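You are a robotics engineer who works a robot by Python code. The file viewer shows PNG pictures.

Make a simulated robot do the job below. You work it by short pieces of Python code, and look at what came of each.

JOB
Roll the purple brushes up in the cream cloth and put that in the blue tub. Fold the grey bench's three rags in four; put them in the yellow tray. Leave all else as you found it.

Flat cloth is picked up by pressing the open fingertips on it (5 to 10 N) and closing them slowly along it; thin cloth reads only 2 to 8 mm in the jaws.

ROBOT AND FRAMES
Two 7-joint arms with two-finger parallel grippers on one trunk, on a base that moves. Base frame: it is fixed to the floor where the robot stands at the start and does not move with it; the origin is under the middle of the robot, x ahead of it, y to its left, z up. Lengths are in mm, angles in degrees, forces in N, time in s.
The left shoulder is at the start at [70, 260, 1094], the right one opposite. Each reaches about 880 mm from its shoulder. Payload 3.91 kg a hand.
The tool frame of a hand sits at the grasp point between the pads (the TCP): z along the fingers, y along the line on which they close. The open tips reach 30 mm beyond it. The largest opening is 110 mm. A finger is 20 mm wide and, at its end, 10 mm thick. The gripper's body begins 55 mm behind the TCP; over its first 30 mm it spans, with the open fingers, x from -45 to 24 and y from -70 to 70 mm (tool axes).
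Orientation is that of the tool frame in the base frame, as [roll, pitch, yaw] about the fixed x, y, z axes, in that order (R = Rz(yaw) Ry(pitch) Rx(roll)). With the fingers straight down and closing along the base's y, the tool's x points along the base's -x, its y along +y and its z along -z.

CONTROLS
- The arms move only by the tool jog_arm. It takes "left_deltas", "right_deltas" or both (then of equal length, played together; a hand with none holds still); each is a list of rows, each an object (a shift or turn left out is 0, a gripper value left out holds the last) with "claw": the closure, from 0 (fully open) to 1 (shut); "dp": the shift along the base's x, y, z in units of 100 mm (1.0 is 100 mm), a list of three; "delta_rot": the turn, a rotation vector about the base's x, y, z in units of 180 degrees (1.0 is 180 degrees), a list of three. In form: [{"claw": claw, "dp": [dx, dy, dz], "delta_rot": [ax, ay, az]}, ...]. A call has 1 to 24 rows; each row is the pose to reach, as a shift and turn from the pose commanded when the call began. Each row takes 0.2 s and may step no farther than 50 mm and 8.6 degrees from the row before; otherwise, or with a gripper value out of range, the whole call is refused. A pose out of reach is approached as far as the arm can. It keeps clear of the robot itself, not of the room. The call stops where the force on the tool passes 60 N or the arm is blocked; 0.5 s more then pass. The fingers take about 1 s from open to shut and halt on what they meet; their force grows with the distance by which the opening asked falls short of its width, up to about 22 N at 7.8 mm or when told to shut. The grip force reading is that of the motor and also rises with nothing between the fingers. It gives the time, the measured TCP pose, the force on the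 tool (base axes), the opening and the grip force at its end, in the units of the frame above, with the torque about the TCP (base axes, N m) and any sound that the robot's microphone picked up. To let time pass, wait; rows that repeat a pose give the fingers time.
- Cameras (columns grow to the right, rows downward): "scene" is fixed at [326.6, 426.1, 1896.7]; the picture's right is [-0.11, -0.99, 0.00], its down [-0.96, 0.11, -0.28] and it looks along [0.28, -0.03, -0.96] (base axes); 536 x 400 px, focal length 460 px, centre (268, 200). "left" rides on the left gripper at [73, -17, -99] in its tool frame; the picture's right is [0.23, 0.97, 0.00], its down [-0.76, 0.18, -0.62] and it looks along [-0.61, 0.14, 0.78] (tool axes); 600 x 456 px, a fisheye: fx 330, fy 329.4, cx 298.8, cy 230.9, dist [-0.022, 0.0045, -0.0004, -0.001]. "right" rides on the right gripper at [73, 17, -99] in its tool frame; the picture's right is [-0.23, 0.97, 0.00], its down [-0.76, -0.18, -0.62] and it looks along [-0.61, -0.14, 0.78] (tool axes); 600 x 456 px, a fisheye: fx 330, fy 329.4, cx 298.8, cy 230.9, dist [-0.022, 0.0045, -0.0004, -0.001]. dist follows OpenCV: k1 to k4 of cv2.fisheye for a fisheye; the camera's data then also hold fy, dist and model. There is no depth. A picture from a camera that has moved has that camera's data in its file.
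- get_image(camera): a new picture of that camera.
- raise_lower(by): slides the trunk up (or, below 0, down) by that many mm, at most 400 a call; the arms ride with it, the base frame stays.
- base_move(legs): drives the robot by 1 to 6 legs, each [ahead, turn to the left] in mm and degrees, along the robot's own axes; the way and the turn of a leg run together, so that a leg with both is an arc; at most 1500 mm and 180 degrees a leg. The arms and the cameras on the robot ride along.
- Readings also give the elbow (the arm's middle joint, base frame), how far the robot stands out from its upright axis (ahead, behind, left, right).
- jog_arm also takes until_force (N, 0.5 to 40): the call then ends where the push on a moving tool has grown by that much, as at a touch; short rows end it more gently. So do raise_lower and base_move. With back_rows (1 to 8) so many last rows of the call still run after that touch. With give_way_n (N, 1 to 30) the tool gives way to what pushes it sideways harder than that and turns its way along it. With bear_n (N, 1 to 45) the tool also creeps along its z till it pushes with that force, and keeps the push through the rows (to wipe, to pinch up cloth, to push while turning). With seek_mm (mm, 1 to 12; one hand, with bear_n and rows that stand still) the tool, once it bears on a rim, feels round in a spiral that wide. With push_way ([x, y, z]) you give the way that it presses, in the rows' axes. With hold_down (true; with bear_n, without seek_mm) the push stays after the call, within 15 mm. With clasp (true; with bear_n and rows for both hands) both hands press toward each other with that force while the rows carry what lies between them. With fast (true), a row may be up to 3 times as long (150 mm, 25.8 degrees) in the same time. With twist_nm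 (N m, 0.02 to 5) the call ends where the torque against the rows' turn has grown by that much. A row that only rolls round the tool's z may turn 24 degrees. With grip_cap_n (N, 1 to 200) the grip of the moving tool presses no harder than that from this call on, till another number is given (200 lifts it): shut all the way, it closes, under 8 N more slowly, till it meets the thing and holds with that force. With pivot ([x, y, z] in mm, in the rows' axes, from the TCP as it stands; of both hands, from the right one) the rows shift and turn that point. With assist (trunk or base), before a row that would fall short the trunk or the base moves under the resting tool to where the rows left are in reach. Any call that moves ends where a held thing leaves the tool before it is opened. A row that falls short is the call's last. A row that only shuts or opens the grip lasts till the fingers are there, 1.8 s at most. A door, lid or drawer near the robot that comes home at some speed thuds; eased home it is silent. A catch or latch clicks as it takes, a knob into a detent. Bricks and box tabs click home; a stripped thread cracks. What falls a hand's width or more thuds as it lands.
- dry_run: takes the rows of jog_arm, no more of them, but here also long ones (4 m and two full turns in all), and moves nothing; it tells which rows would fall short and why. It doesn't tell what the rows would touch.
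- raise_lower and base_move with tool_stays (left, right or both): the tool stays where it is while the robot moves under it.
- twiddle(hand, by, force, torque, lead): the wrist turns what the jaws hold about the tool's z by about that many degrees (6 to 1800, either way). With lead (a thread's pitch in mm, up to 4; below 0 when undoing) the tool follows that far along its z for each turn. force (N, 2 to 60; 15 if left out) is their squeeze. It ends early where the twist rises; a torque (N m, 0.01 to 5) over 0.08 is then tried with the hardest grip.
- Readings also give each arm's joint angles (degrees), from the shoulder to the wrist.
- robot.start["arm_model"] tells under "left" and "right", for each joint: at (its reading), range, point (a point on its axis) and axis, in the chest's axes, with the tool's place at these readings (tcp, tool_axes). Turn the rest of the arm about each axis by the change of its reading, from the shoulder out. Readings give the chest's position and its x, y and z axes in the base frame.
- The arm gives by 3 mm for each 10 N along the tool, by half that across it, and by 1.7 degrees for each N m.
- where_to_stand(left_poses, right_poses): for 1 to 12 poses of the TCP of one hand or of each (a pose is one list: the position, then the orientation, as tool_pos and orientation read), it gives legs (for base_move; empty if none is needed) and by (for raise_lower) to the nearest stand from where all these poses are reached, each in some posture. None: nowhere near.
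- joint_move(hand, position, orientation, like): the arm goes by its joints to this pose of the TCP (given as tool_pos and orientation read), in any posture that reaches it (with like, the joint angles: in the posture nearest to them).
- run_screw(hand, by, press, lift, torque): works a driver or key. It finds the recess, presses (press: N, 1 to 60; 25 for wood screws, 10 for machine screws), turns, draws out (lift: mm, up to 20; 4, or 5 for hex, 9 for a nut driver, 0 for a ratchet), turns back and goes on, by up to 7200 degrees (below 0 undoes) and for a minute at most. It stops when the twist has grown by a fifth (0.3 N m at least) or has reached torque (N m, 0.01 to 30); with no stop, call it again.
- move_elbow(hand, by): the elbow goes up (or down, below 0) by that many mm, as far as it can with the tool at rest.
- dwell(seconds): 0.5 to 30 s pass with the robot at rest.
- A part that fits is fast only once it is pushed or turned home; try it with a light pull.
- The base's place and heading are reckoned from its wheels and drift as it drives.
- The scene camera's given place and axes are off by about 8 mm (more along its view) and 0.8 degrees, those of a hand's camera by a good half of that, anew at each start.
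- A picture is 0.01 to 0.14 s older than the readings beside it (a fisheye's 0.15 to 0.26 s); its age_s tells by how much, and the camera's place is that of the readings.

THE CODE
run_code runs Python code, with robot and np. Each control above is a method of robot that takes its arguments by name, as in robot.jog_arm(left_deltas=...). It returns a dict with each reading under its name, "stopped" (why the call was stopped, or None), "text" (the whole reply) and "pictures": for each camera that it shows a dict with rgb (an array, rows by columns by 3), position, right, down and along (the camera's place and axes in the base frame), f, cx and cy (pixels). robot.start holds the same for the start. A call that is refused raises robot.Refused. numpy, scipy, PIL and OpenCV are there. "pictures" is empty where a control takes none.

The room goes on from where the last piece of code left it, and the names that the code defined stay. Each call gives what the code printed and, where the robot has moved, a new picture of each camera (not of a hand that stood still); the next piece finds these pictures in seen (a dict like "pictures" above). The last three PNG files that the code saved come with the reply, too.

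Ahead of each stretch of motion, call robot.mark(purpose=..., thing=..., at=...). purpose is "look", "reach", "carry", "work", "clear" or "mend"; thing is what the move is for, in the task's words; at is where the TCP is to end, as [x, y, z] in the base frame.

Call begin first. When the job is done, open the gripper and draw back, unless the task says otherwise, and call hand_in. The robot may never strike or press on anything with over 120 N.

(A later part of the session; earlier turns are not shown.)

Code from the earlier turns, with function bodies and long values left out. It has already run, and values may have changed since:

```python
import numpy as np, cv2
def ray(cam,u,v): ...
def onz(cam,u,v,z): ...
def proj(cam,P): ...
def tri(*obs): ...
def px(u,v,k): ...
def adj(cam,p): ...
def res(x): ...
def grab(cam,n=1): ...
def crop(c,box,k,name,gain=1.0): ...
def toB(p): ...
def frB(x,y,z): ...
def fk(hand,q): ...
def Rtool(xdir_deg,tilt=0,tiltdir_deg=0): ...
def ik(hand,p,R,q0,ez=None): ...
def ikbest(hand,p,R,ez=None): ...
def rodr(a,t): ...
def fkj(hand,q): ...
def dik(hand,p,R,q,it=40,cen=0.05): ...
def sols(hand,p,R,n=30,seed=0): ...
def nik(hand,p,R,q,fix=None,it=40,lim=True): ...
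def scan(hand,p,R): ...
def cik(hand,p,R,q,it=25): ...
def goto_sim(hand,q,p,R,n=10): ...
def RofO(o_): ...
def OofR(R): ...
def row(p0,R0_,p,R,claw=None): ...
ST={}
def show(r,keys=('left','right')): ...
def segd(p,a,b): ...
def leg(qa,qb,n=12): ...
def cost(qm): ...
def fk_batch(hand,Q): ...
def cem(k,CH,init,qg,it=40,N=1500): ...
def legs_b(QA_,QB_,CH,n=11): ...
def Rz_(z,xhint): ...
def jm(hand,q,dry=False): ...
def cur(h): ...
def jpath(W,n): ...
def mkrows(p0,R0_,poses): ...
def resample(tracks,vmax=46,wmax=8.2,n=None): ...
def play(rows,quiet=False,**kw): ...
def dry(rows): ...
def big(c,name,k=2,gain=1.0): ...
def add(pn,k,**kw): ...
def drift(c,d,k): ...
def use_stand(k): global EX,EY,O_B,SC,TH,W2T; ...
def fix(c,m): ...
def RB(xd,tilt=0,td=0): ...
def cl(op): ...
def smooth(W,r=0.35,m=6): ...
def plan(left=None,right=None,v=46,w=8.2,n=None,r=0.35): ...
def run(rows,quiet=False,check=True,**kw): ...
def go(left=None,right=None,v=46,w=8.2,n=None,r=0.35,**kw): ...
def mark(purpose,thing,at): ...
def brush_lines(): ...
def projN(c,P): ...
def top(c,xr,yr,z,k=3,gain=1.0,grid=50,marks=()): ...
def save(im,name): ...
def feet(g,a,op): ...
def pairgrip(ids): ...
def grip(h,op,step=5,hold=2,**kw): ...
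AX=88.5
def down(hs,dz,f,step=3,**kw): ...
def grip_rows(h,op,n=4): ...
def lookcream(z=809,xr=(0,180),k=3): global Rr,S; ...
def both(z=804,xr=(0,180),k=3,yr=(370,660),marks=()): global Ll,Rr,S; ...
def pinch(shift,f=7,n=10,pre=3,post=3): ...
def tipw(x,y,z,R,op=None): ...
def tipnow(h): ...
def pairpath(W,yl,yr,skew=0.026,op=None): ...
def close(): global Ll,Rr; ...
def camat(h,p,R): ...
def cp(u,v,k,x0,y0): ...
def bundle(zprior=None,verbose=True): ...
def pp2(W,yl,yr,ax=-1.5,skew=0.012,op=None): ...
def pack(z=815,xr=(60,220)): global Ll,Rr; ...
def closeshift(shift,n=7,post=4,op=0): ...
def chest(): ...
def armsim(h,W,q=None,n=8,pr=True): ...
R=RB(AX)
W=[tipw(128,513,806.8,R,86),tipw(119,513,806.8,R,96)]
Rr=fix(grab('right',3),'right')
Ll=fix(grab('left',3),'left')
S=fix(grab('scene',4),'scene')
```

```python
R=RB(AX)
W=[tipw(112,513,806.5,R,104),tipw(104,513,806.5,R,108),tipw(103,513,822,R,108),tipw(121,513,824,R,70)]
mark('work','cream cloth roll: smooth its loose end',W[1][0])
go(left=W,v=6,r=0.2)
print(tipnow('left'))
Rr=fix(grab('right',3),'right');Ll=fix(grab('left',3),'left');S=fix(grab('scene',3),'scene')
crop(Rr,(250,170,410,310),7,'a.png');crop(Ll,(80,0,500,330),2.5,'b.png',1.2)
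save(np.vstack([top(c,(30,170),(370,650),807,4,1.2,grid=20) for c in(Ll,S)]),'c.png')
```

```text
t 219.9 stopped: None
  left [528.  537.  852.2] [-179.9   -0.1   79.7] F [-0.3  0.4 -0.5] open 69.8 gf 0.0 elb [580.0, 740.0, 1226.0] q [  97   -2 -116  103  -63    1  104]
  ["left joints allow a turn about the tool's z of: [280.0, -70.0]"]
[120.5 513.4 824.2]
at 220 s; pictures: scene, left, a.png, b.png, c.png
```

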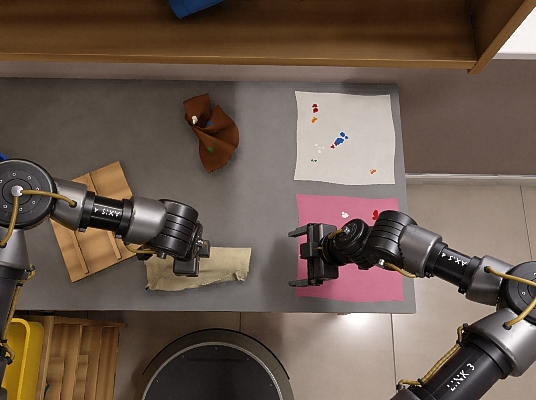

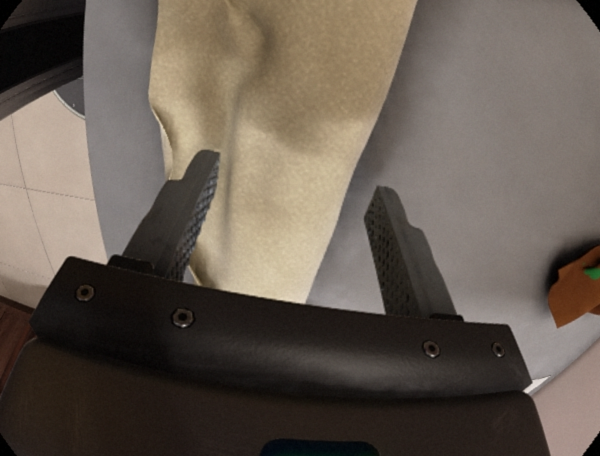

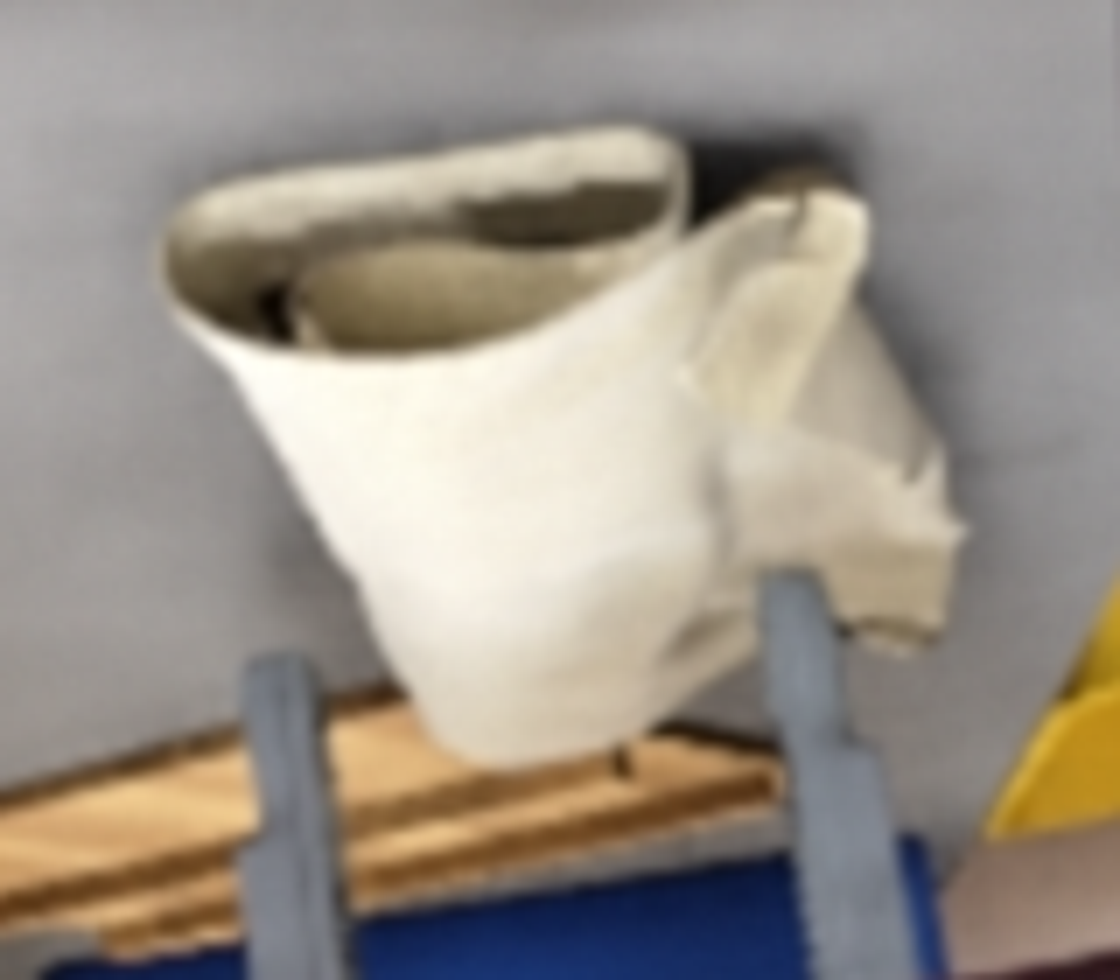

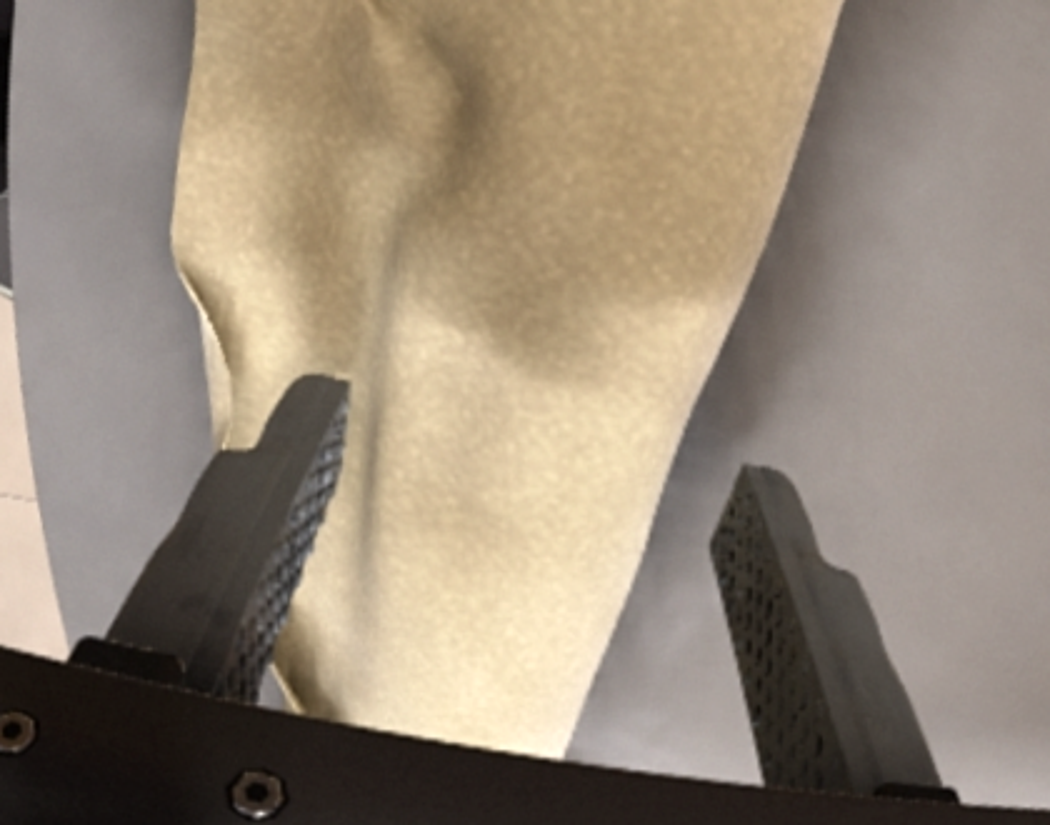

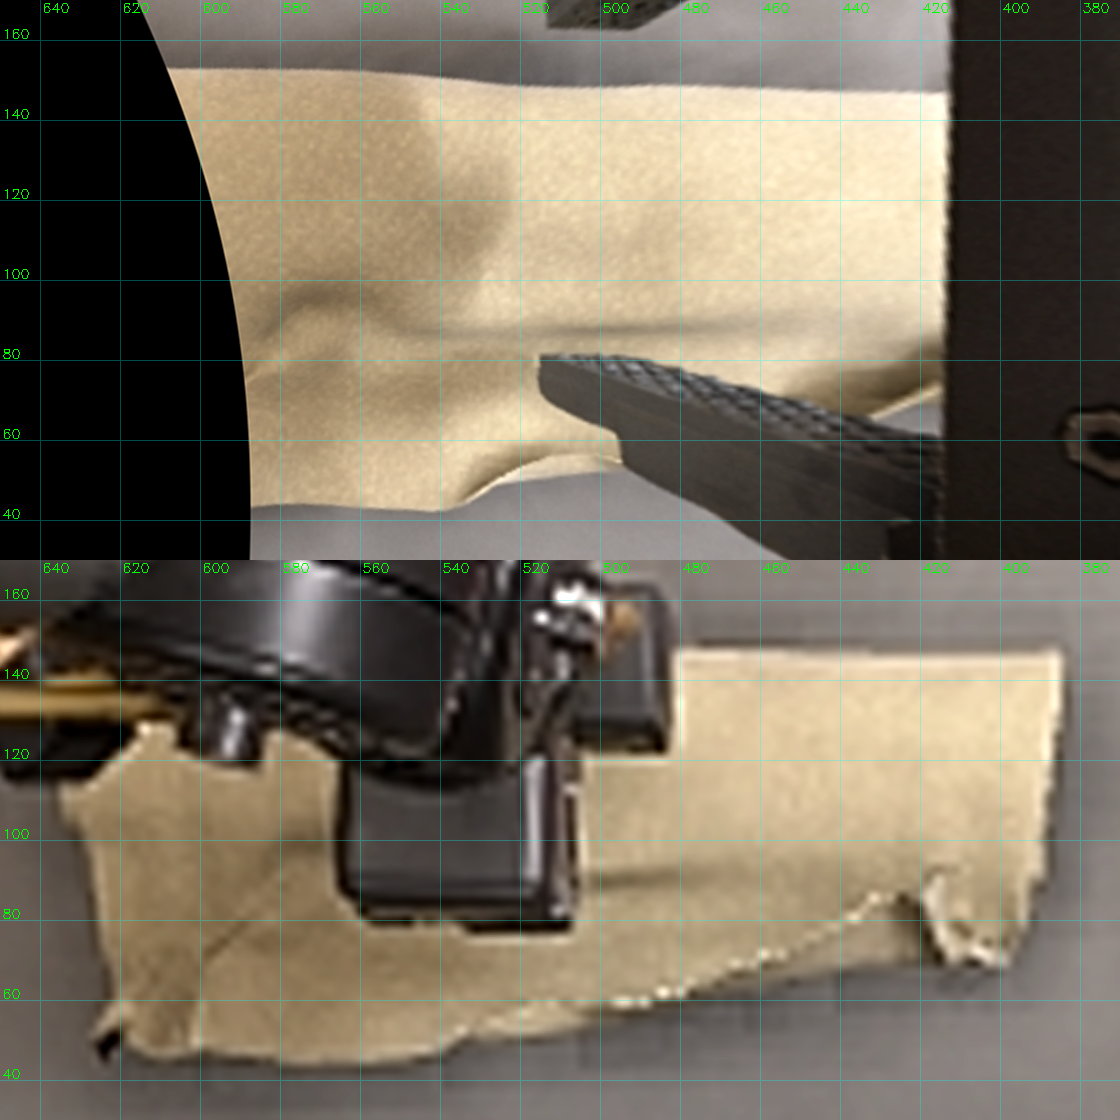

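```python
R=RB(AX)
w=tipw(120,513,805.3,R,68)
mark('reach','cream cloth roll with the purple brushes',w[0])
go(left=[w],v=8)
r=grip('left',20,step=5,hold=3,grip_cap_n=14)
print(tipnow('left'))
Rr=fix(grab('right',3),'right');Ll=fix(grab('left',3),'left');S=fix(grab('scene',3),'scene')
crop(Rr,(250,170,410,310),7,'a.png');crop(Ll,(80,0,500,330),2.5,'b.png',1.2)
```

```text
t 221.1 stopped: None
  left [527.  536.4 832.7] [179.6   0.   79.1] F [ 0.   0.1 -0.4] open 66.7 gf 0.0 elb [580.0, 736.0, 1210.0] q [  95   -2 -118  102  -62   -1  102]
  ["left joints allow a turn about the tool's z of: [280.0, -70.0]"]
t 228.9 stopped: None
  left [527.4 535.7 834.8] [179.7   0.1  79.1] F [-0.3 -0.5  4.6] open 22.3 gf 6.3 elb [581.0, 737.0, 1211.0] q [  95   -2 -117  102  -62   -1  102]
  ["left joints allow a turn about the tool's z of: [280.0, -70.0]"]
[120.3 511.9 806.8]
at 229 s; pictures: scene, left, a.png, b.png
```

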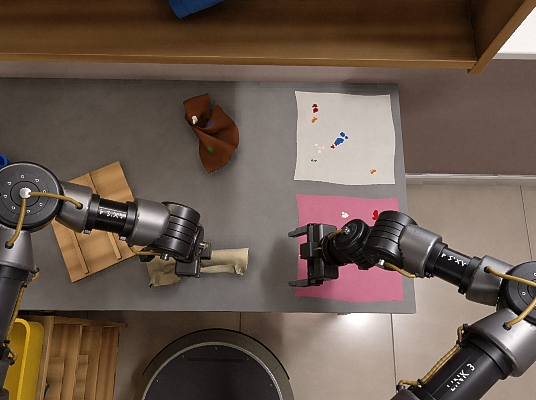

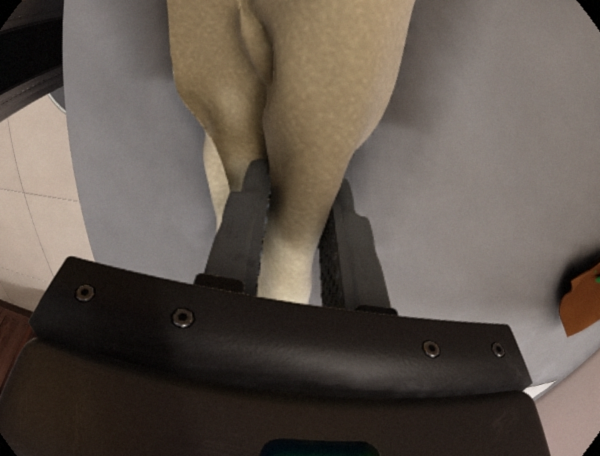

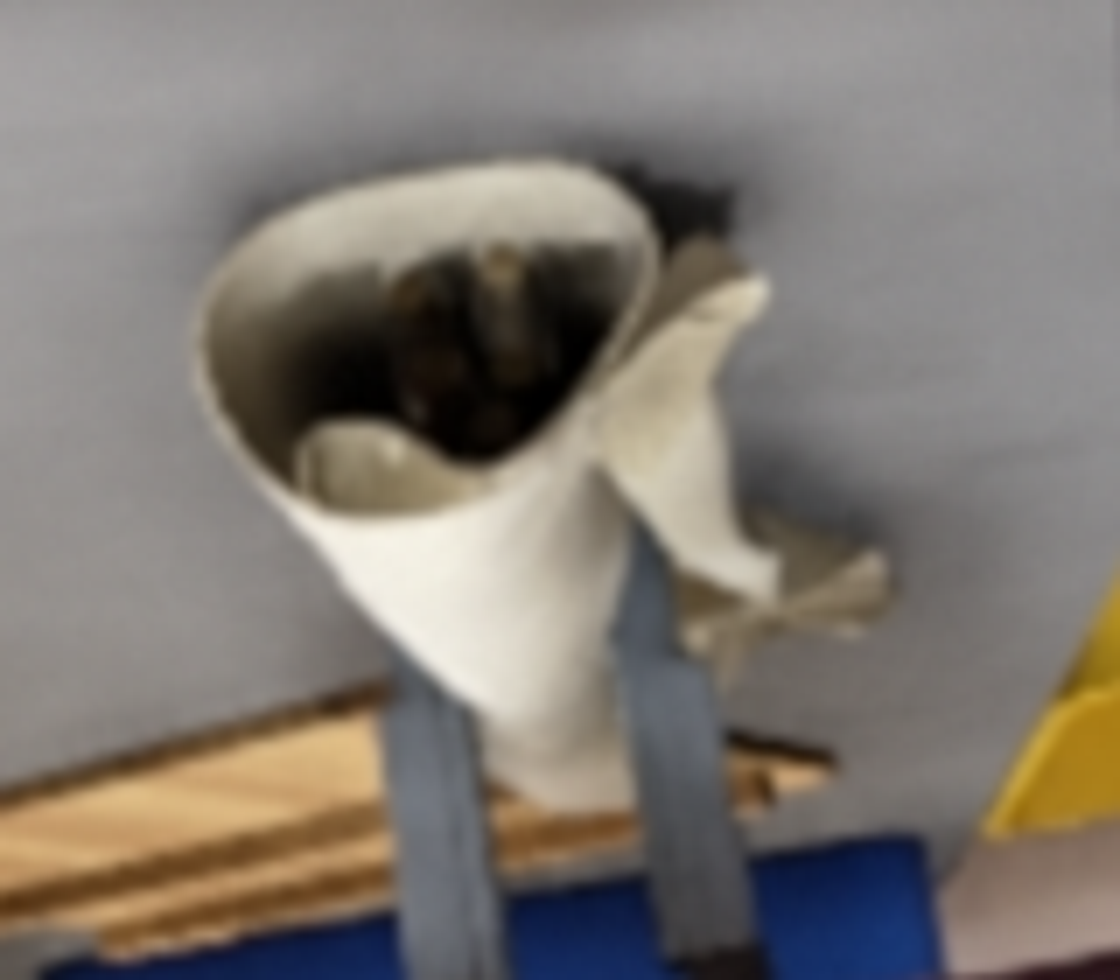

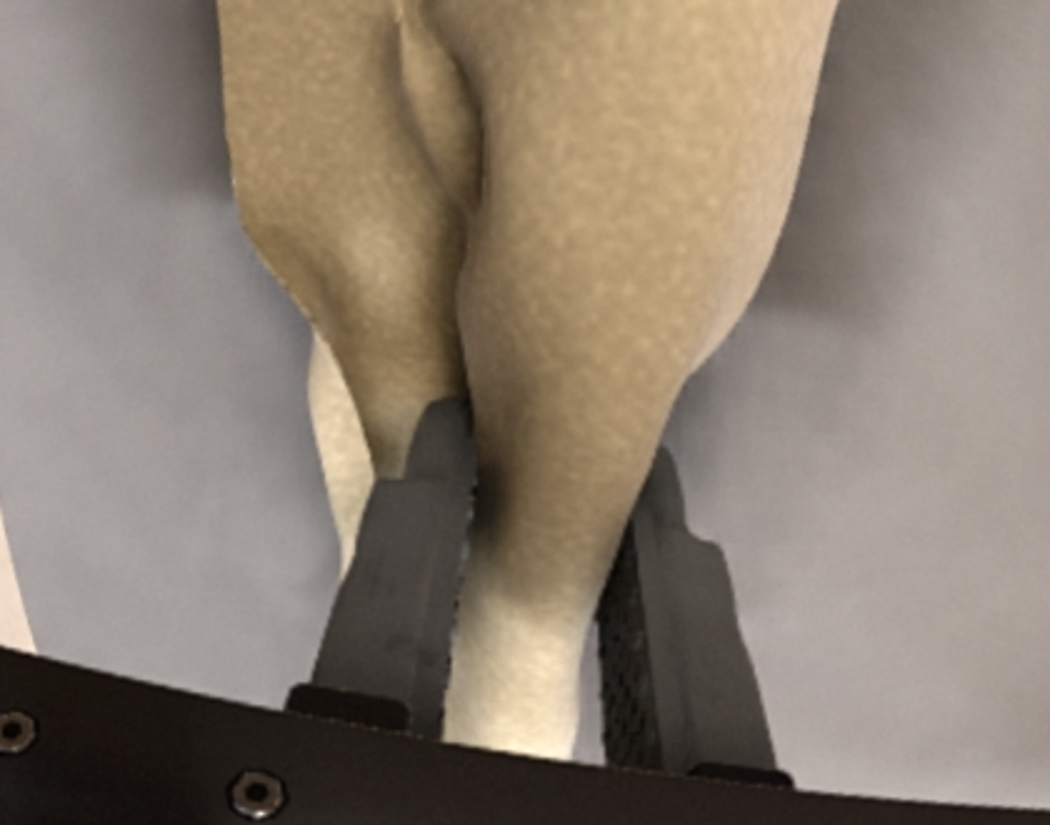

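```python
R=RB(AX)
mark('carry','cream cloth roll to the blue tub',tipw(190,1070,815,RB(0))[0])
go(left=[tipw(120,512,808,R,14),tipw(120,512,820,R,13),tipw(120,516,862,R,13)],v=9,r=0.1,grip_cap_n=16)
print(tipnow('left'))
Rr=fix(grab('right',3),'right');Ll=fix(grab('left',3),'left');S=fix(grab('scene',3),'scene')
crop(Rr,(250,200,410,340),7,'a.png');crop(Ll,(80,0,500,330),2.5,'b.png',1.2)
```

```text
t 230.8 stopped: None
  left [528.2 540.4 888.4] [-179.9    0.1   79.6] F [ 0.   0.2 -1.2] open 20.9 gf 13.8 elb [580.0, 750.0, 1250.0] q [ 100    0 -113  106  -65    4  105]
  ["left joints allow a turn about the tool's z of: [290.0, -70.0]"]
[120.2 516.7 860.4]
at 232 s; pictures: scene, left, a.png, b.png
```

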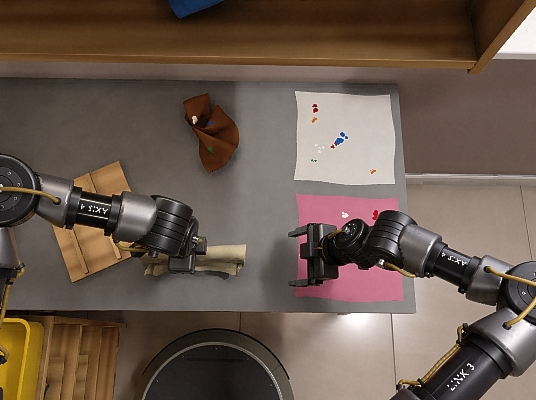

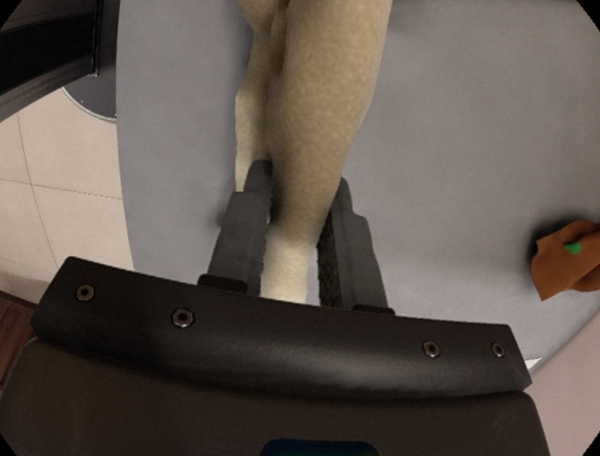

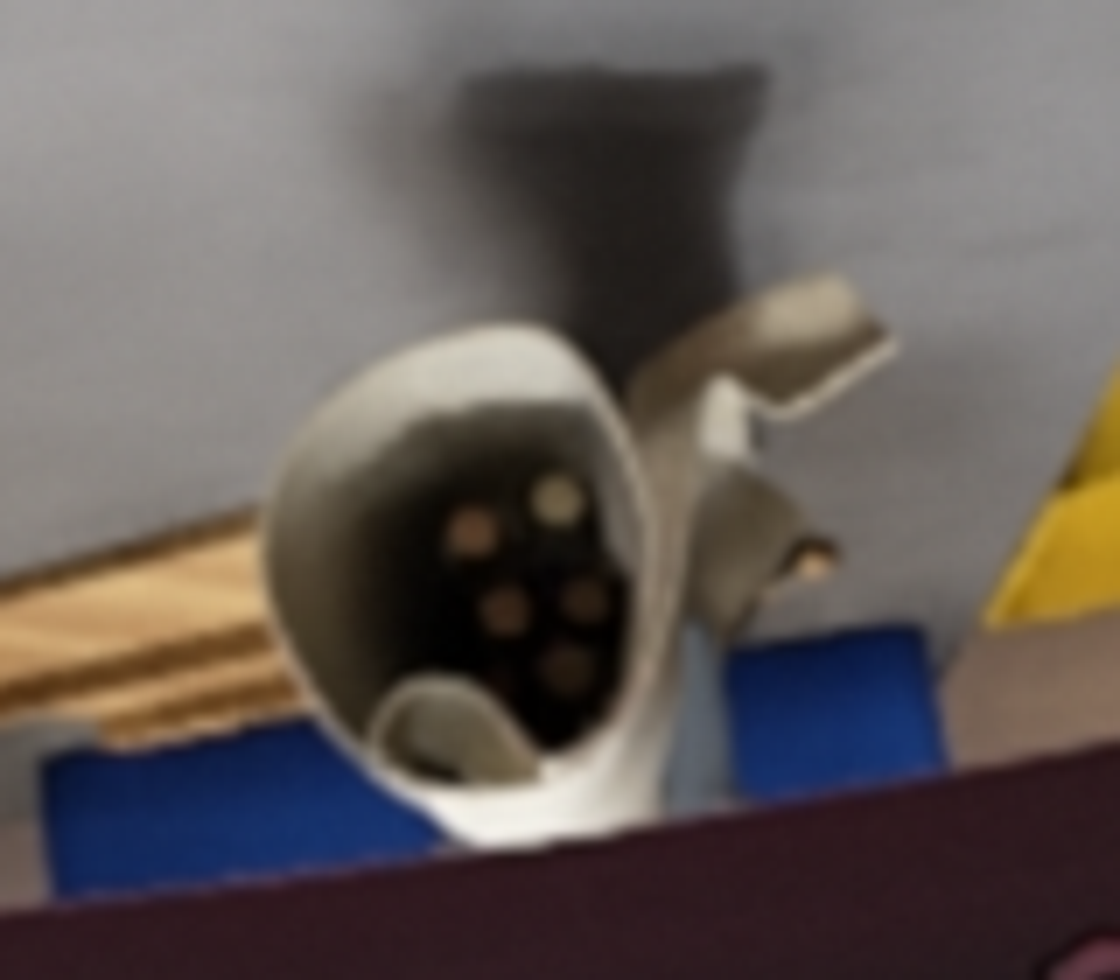

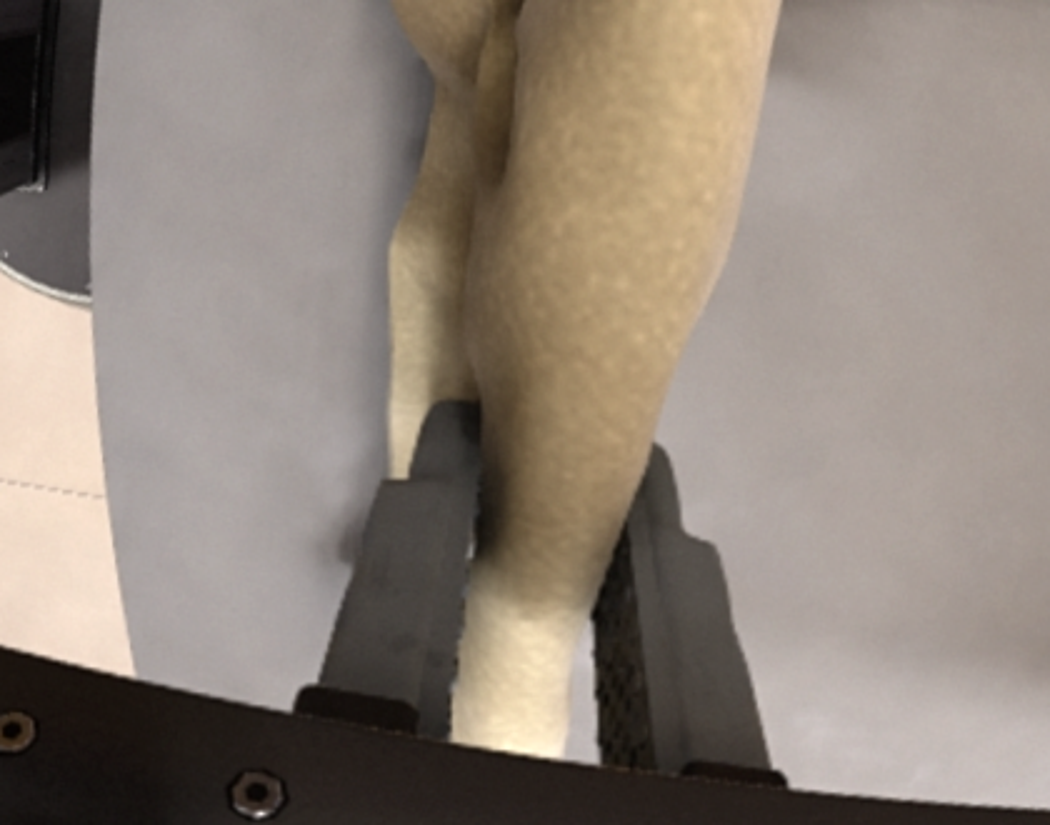

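```python
W=[tipw(130,600,905,RB(76)),tipw(170,830,925,RB(28)),tipw(190,1030,925,RB(0))]
armsim('left',W)
go(left=W,v=34,w=6)
print(tipnow('left'),toB(np.array(ST['left_elbow'])))
Ll=fix(grab('left',3),'left');Rr=fix(grab('right',3),'right')
save(cv2.resize(np.clip(Ll['rgb']*1.3,0,255).astype(np.uint8),None,fx=2,fy=2,interpolation=cv2.INTER_CUBIC),'a.png')
save(top(Ll,(-20,380),(920,1250),859,2.5,1.4,grid=50),'b.png')
```

```text
[130. 600. 933.] err 0.0 q [ 107.   13. -113.  117.  -65.    7.   89.] elb [ 129.  817. 1293.] wr [ 130.  600. 1123.]
[170. 830. 953.] err 0.0 q [ 117.   44. -127.  116.  -66.   10.    7.] elb [  39. 1007. 1307.] wr [ 170.  830. 1143.]
[ 190. 1030.  953.] err 0.0 q [ 121.   59. -136.   92.  -71.   15.  -60.] elb [ -35. 1079. 1283.] wr [ 190. 1030. 1143.]
t 235.8 stopped: None
  left [ 677.6 1036.   953.1] [-179.9    0.    -8.9] F [-0.2  0.4 -0.9] open 20.6 gf 13.1 elb [463.0, 1123.0, 1277.0] q [ 119   60 -132   91  -73   14  -61]
  ["left joints allow a turn about the tool's z of: [110.0, -230.0]"]
[ 189.9 1029.7  925.1] [ -35.7 1081.8 1277. ]
at 236 s; pictures: scene, left, a.png, b.png
```

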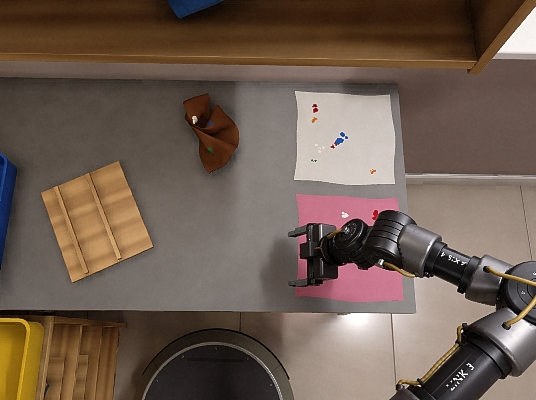

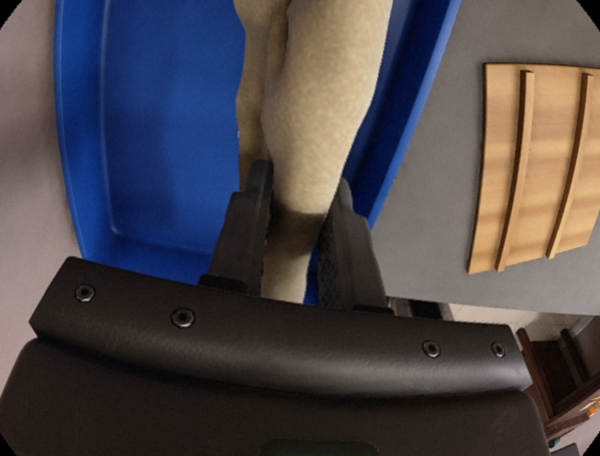

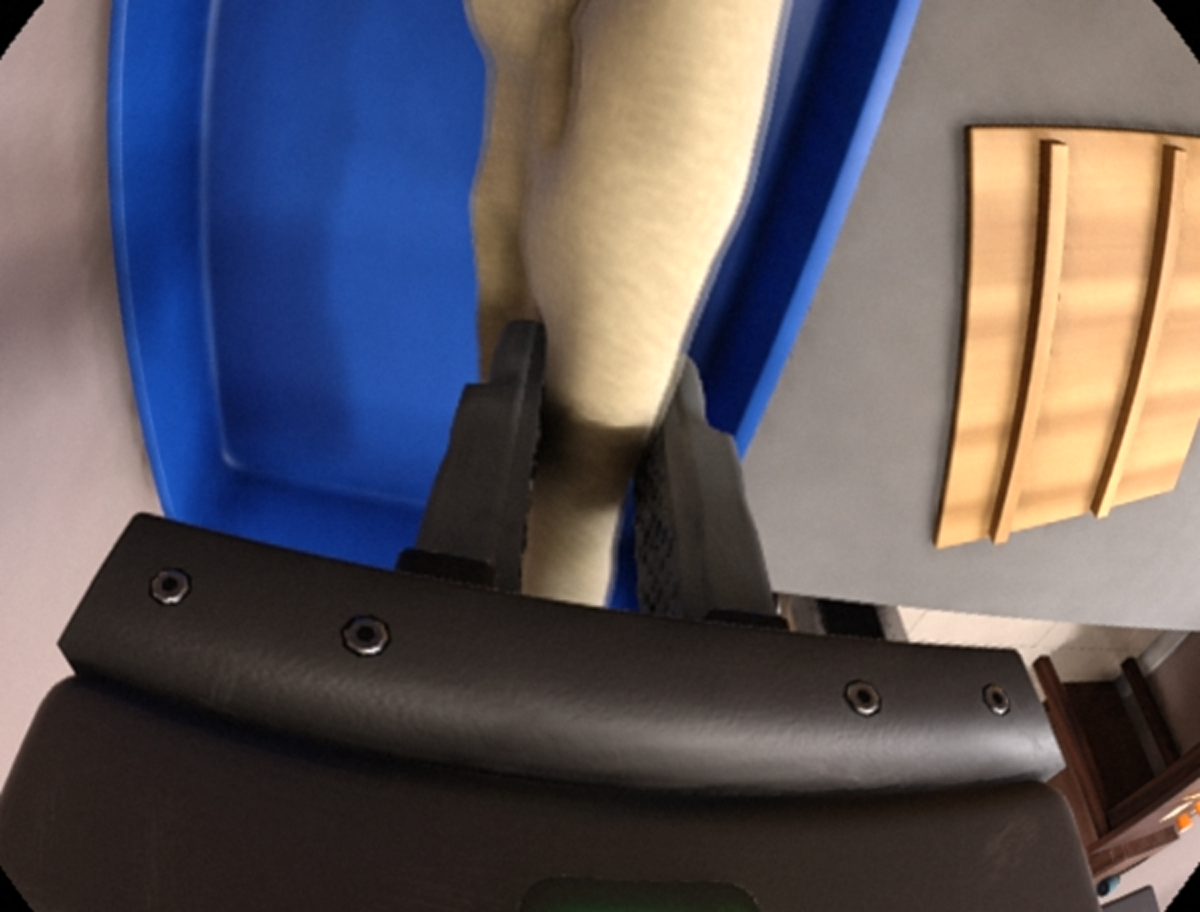

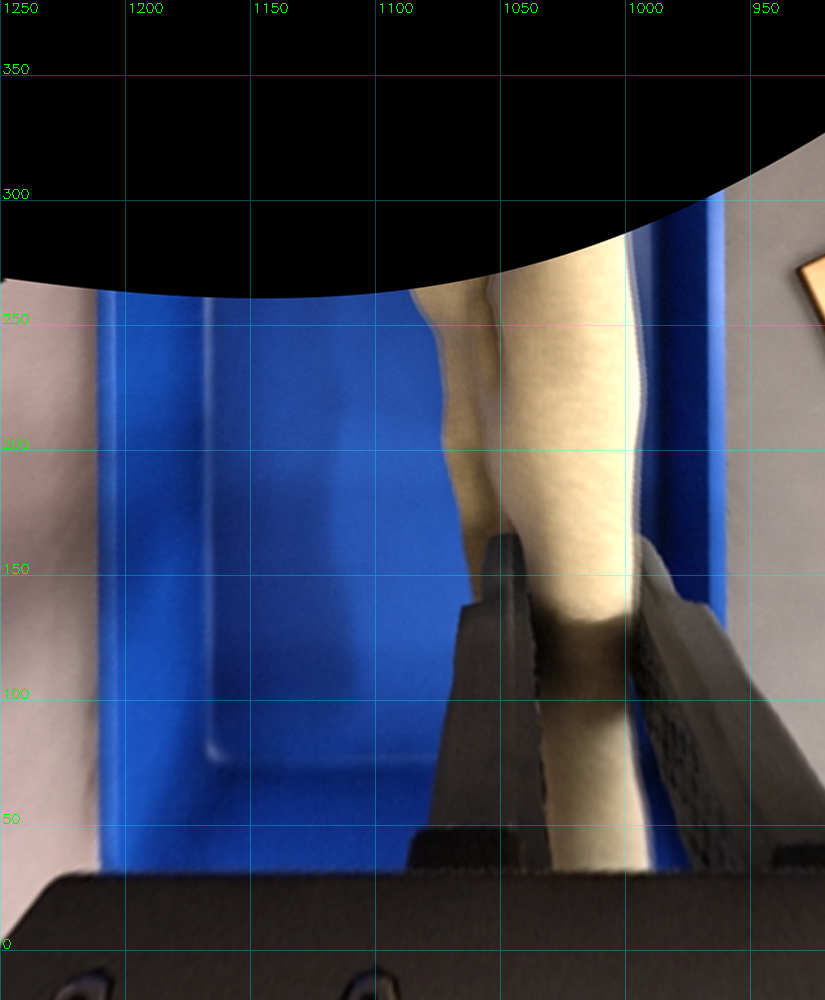

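```python
W=[tipw(187,1003,885,RB(0,20,-90)),tipw(187,1002,846,RB(0,22,-90)),tipw(187,1022,830,RB(0,20,-90)),tipw(187,1050,821,RB(0,12,-90))]
armsim('left',W+[tipw(187,1085,812,RB(0))])
go(left=W,v=12,w=4,r=0.25)
print(tipnow('left'),toB(np.array(ST['left_elbow'])))
Ll=fix(grab('left',3),'left')
save(cv2.resize(np.clip(Ll['rgb']*1.3,0,255).astype(np.uint8),None,fx=2,fy=2,interpolation=cv2.INTER_CUBIC),'a.png')
```

```text
[ 187. 1013.  911.] err 0.0 q [ 111.   64. -131.   84.  -62.   30.  -68.] elb [ -47. 1096. 1240.] wr [ 187. 1078. 1090.]
[ 187. 1012.  872.] err 0.0 q [ 104.   64. -130.   81.  -55.   31.  -69.] elb [ -40. 1094. 1220.] wr [ 187. 1084. 1048.]
[ 187. 1032.  856.] err 0.0 q [ 102.   63. -132.   78.  -54.   31.  -71.] elb [ -35. 1091. 1215.] wr [ 187. 1097. 1035.]
[ 187. 1056.  848.] err 0.0 q [ 102.   62. -133.   77.  -56.   24.  -71.] elb [ -31. 1089. 1216.] wr [ 187. 1095. 1034.]
[ 187. 1085.  840.] err 0.0 q [ 102.   61. -133.   78.  -59.   12.  -71.] elb [ -25. 1084. 1216.] wr [ 187. 1085. 1030.]
t 239.0 stopped: None
  left [ 678.7 1063.4  848.4] [168.   -0.2  -9.3] F [-0.4  0.  -1.1] open 20.4 gf 13.2 elb [464.0, 1135.0, 1205.0] q [  99   64 -126   77  -61   22  -74]
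  ["left joints allow a turn about the tool's z of: [100.0, -250.0]"]
[ 186.7 1051.1  821. ] [ -36.6 1093.8 1205. ]
at 239 s; pictures: scene, left, a.png
```

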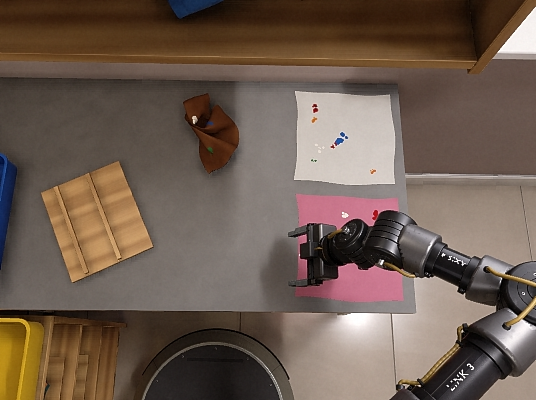

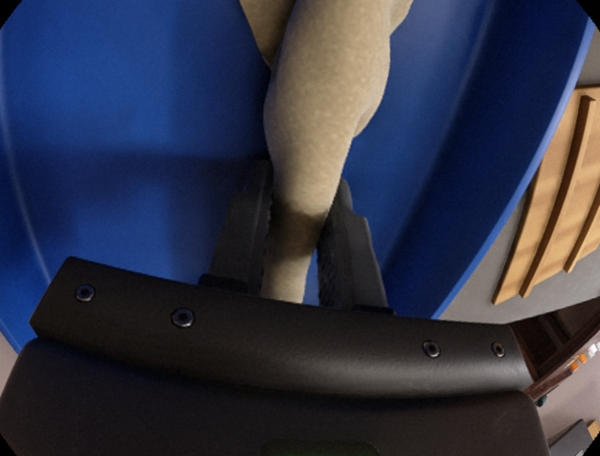

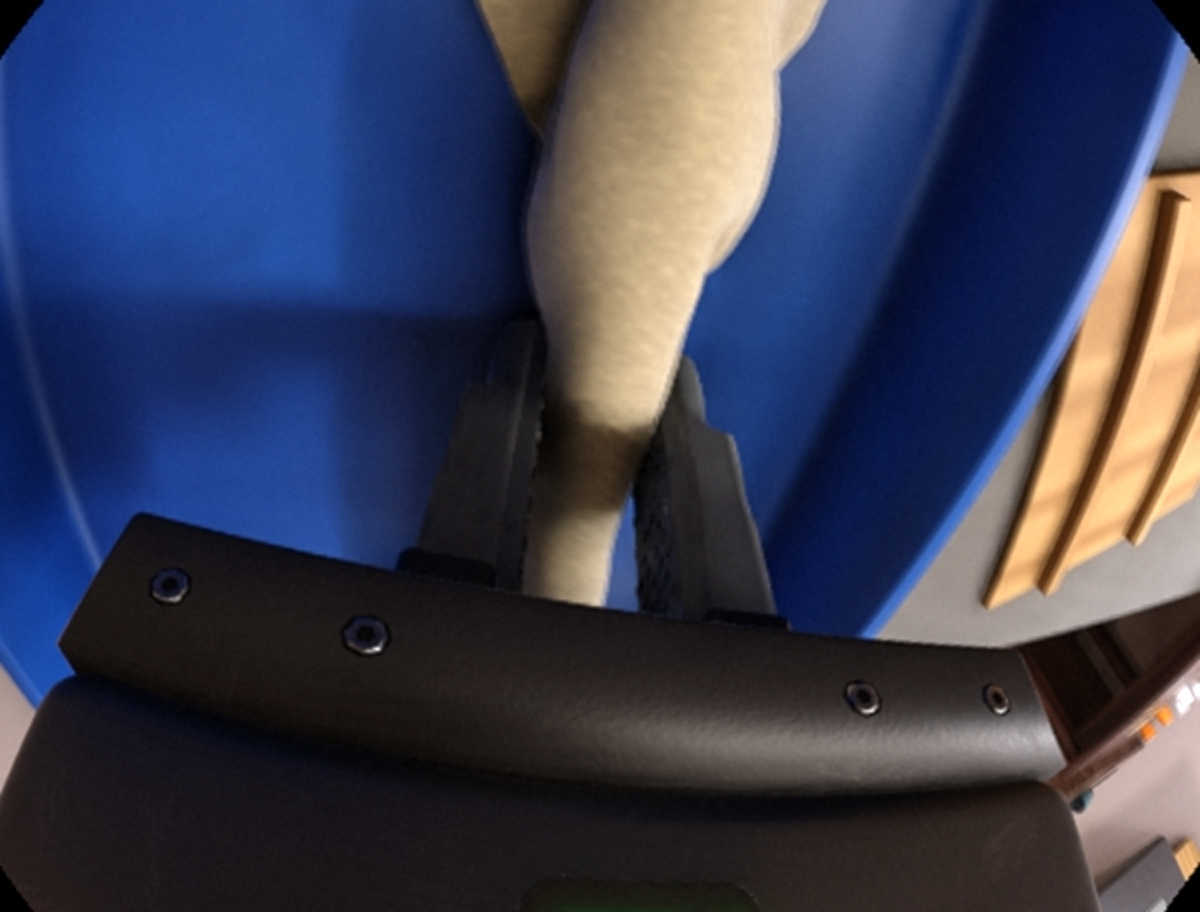

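```python
W=[tipw(187,1075,817,RB(0,7,-90)),tipw(187,1100,815,RB(0,2,-90))]
go(left=W,v=9,w=3,r=0.25)
print(tipnow('left'),toB(np.array(ST['left_elbow'])))
Ll=fix(grab('left',3),'left')
save(cv2.resize(np.clip(Ll['rgb']*1.3,0,255).astype(np.uint8),None,fx=2,fy=2,interpolation=cv2.INTER_CUBIC),'a.png')
```

```text
t 241.0 stopped: None
  left [ 686.4 1106.1  843.9] [178.1  -0.1  -8.9] F [-0.7 -0.4  1.5] open 20.4 gf 13.1 elb [468.0, 1131.0, 1202.0] q [  98   63 -124   73  -64   13  -77]
  ["left joints allow a turn about the tool's z of: [100.0, -260.0]"]
[ 187.6 1099.3  815.9] [ -32.1 1090.5 1202. ]
at 241 s; pictures: scene, left, a.png
```

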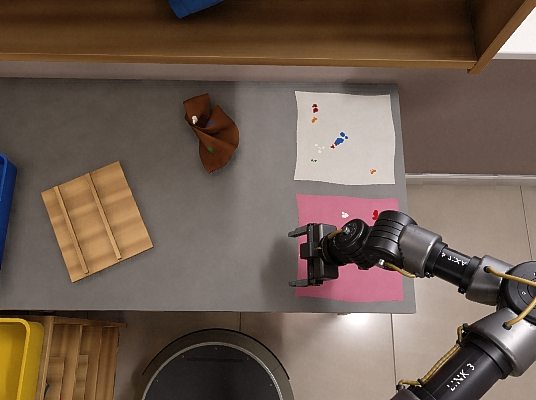

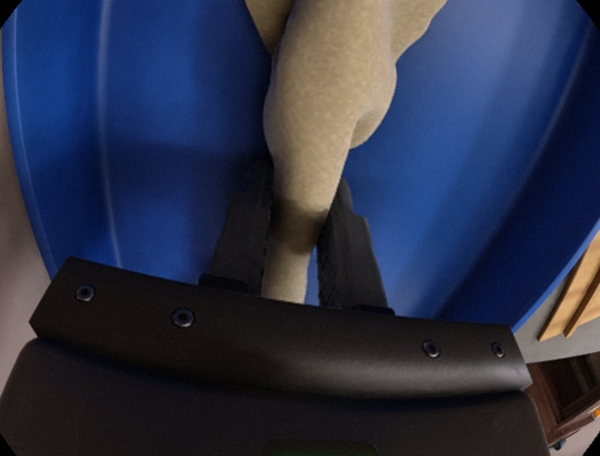

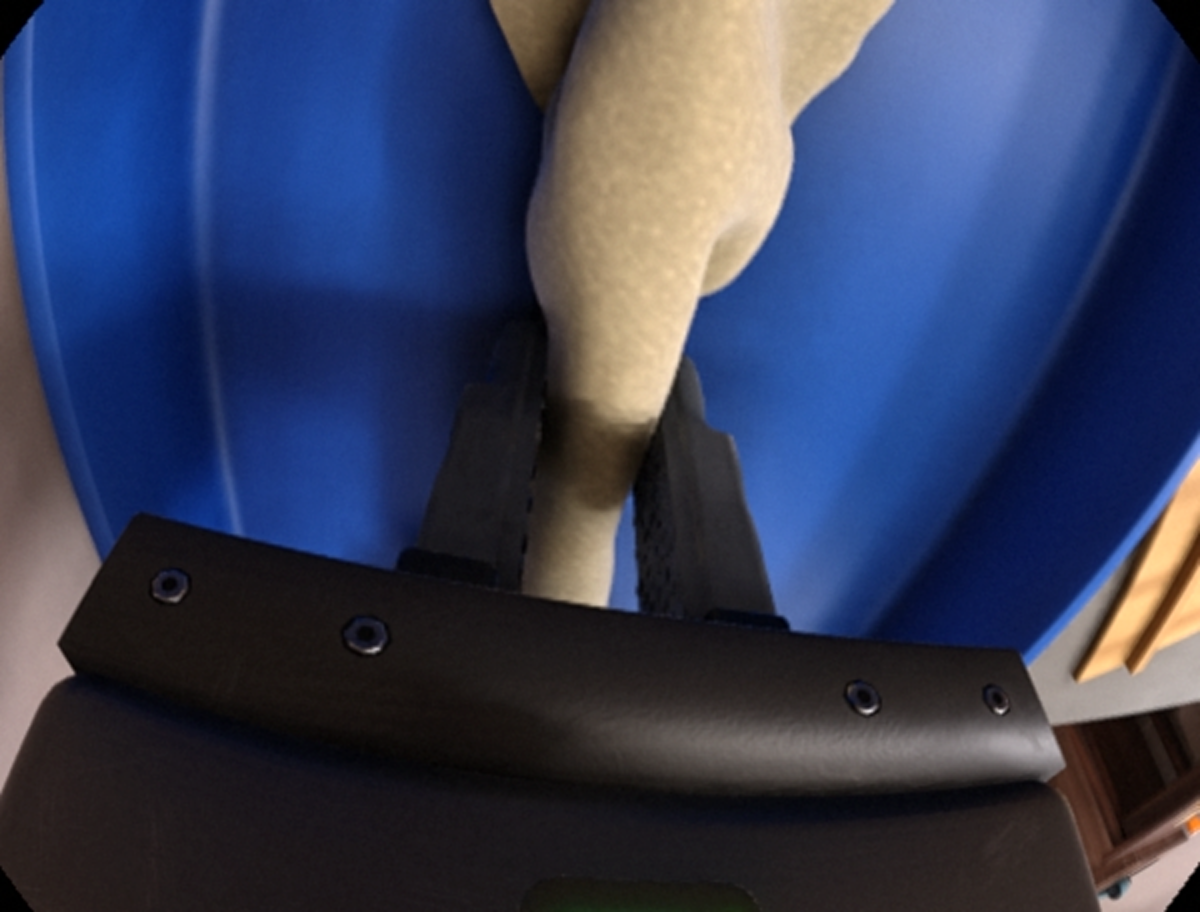

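```python
R=RB(0,2,-90)
w=tipw(200,1090,940,RB(0),80)
mark('clear','cream cloth roll in the blue tub',w[0])
go(left=[tipw(187.5,1099.5,815.2,R,66)],n=10,quiet=True)
go(left=[tipw(187.5,1099.5,818,R,76),tipw(188,1099,865,RB(0),80),w],v=22,r=0.3)
print(tipnow('left'),toB(np.array(ST['left_elbow'])))
Ll=fix(grab('left',3),'left')
save(cv2.resize(np.clip(Ll['rgb']*1.3,0,255).astype(np.uint8),None,fx=2,fy=2,interpolation=cv2.INTER_CUBIC),'a.png')
save(top(Ll,(0,340),(980,1220),820,3,1.4,grid=20),'b.png')
```

```text
t 245.6 stopped: None
  left [ 696.9 1093.9  968.6] [180.    0.   -9.3] F [-0.2  0.4 -0.5] open 79.2 gf 0.1 elb [463.0, 1127.0, 1263.0] q [ 115   62 -125   76  -80   14  -77]
  ["left joints allow a turn about the tool's z of: [100.0, -250.0]"]
[ 199.8 1089.9  940.6] [ -36.4 1085.8 1263. ]
at 246 s; pictures: scene, left, a.png, b.png
```

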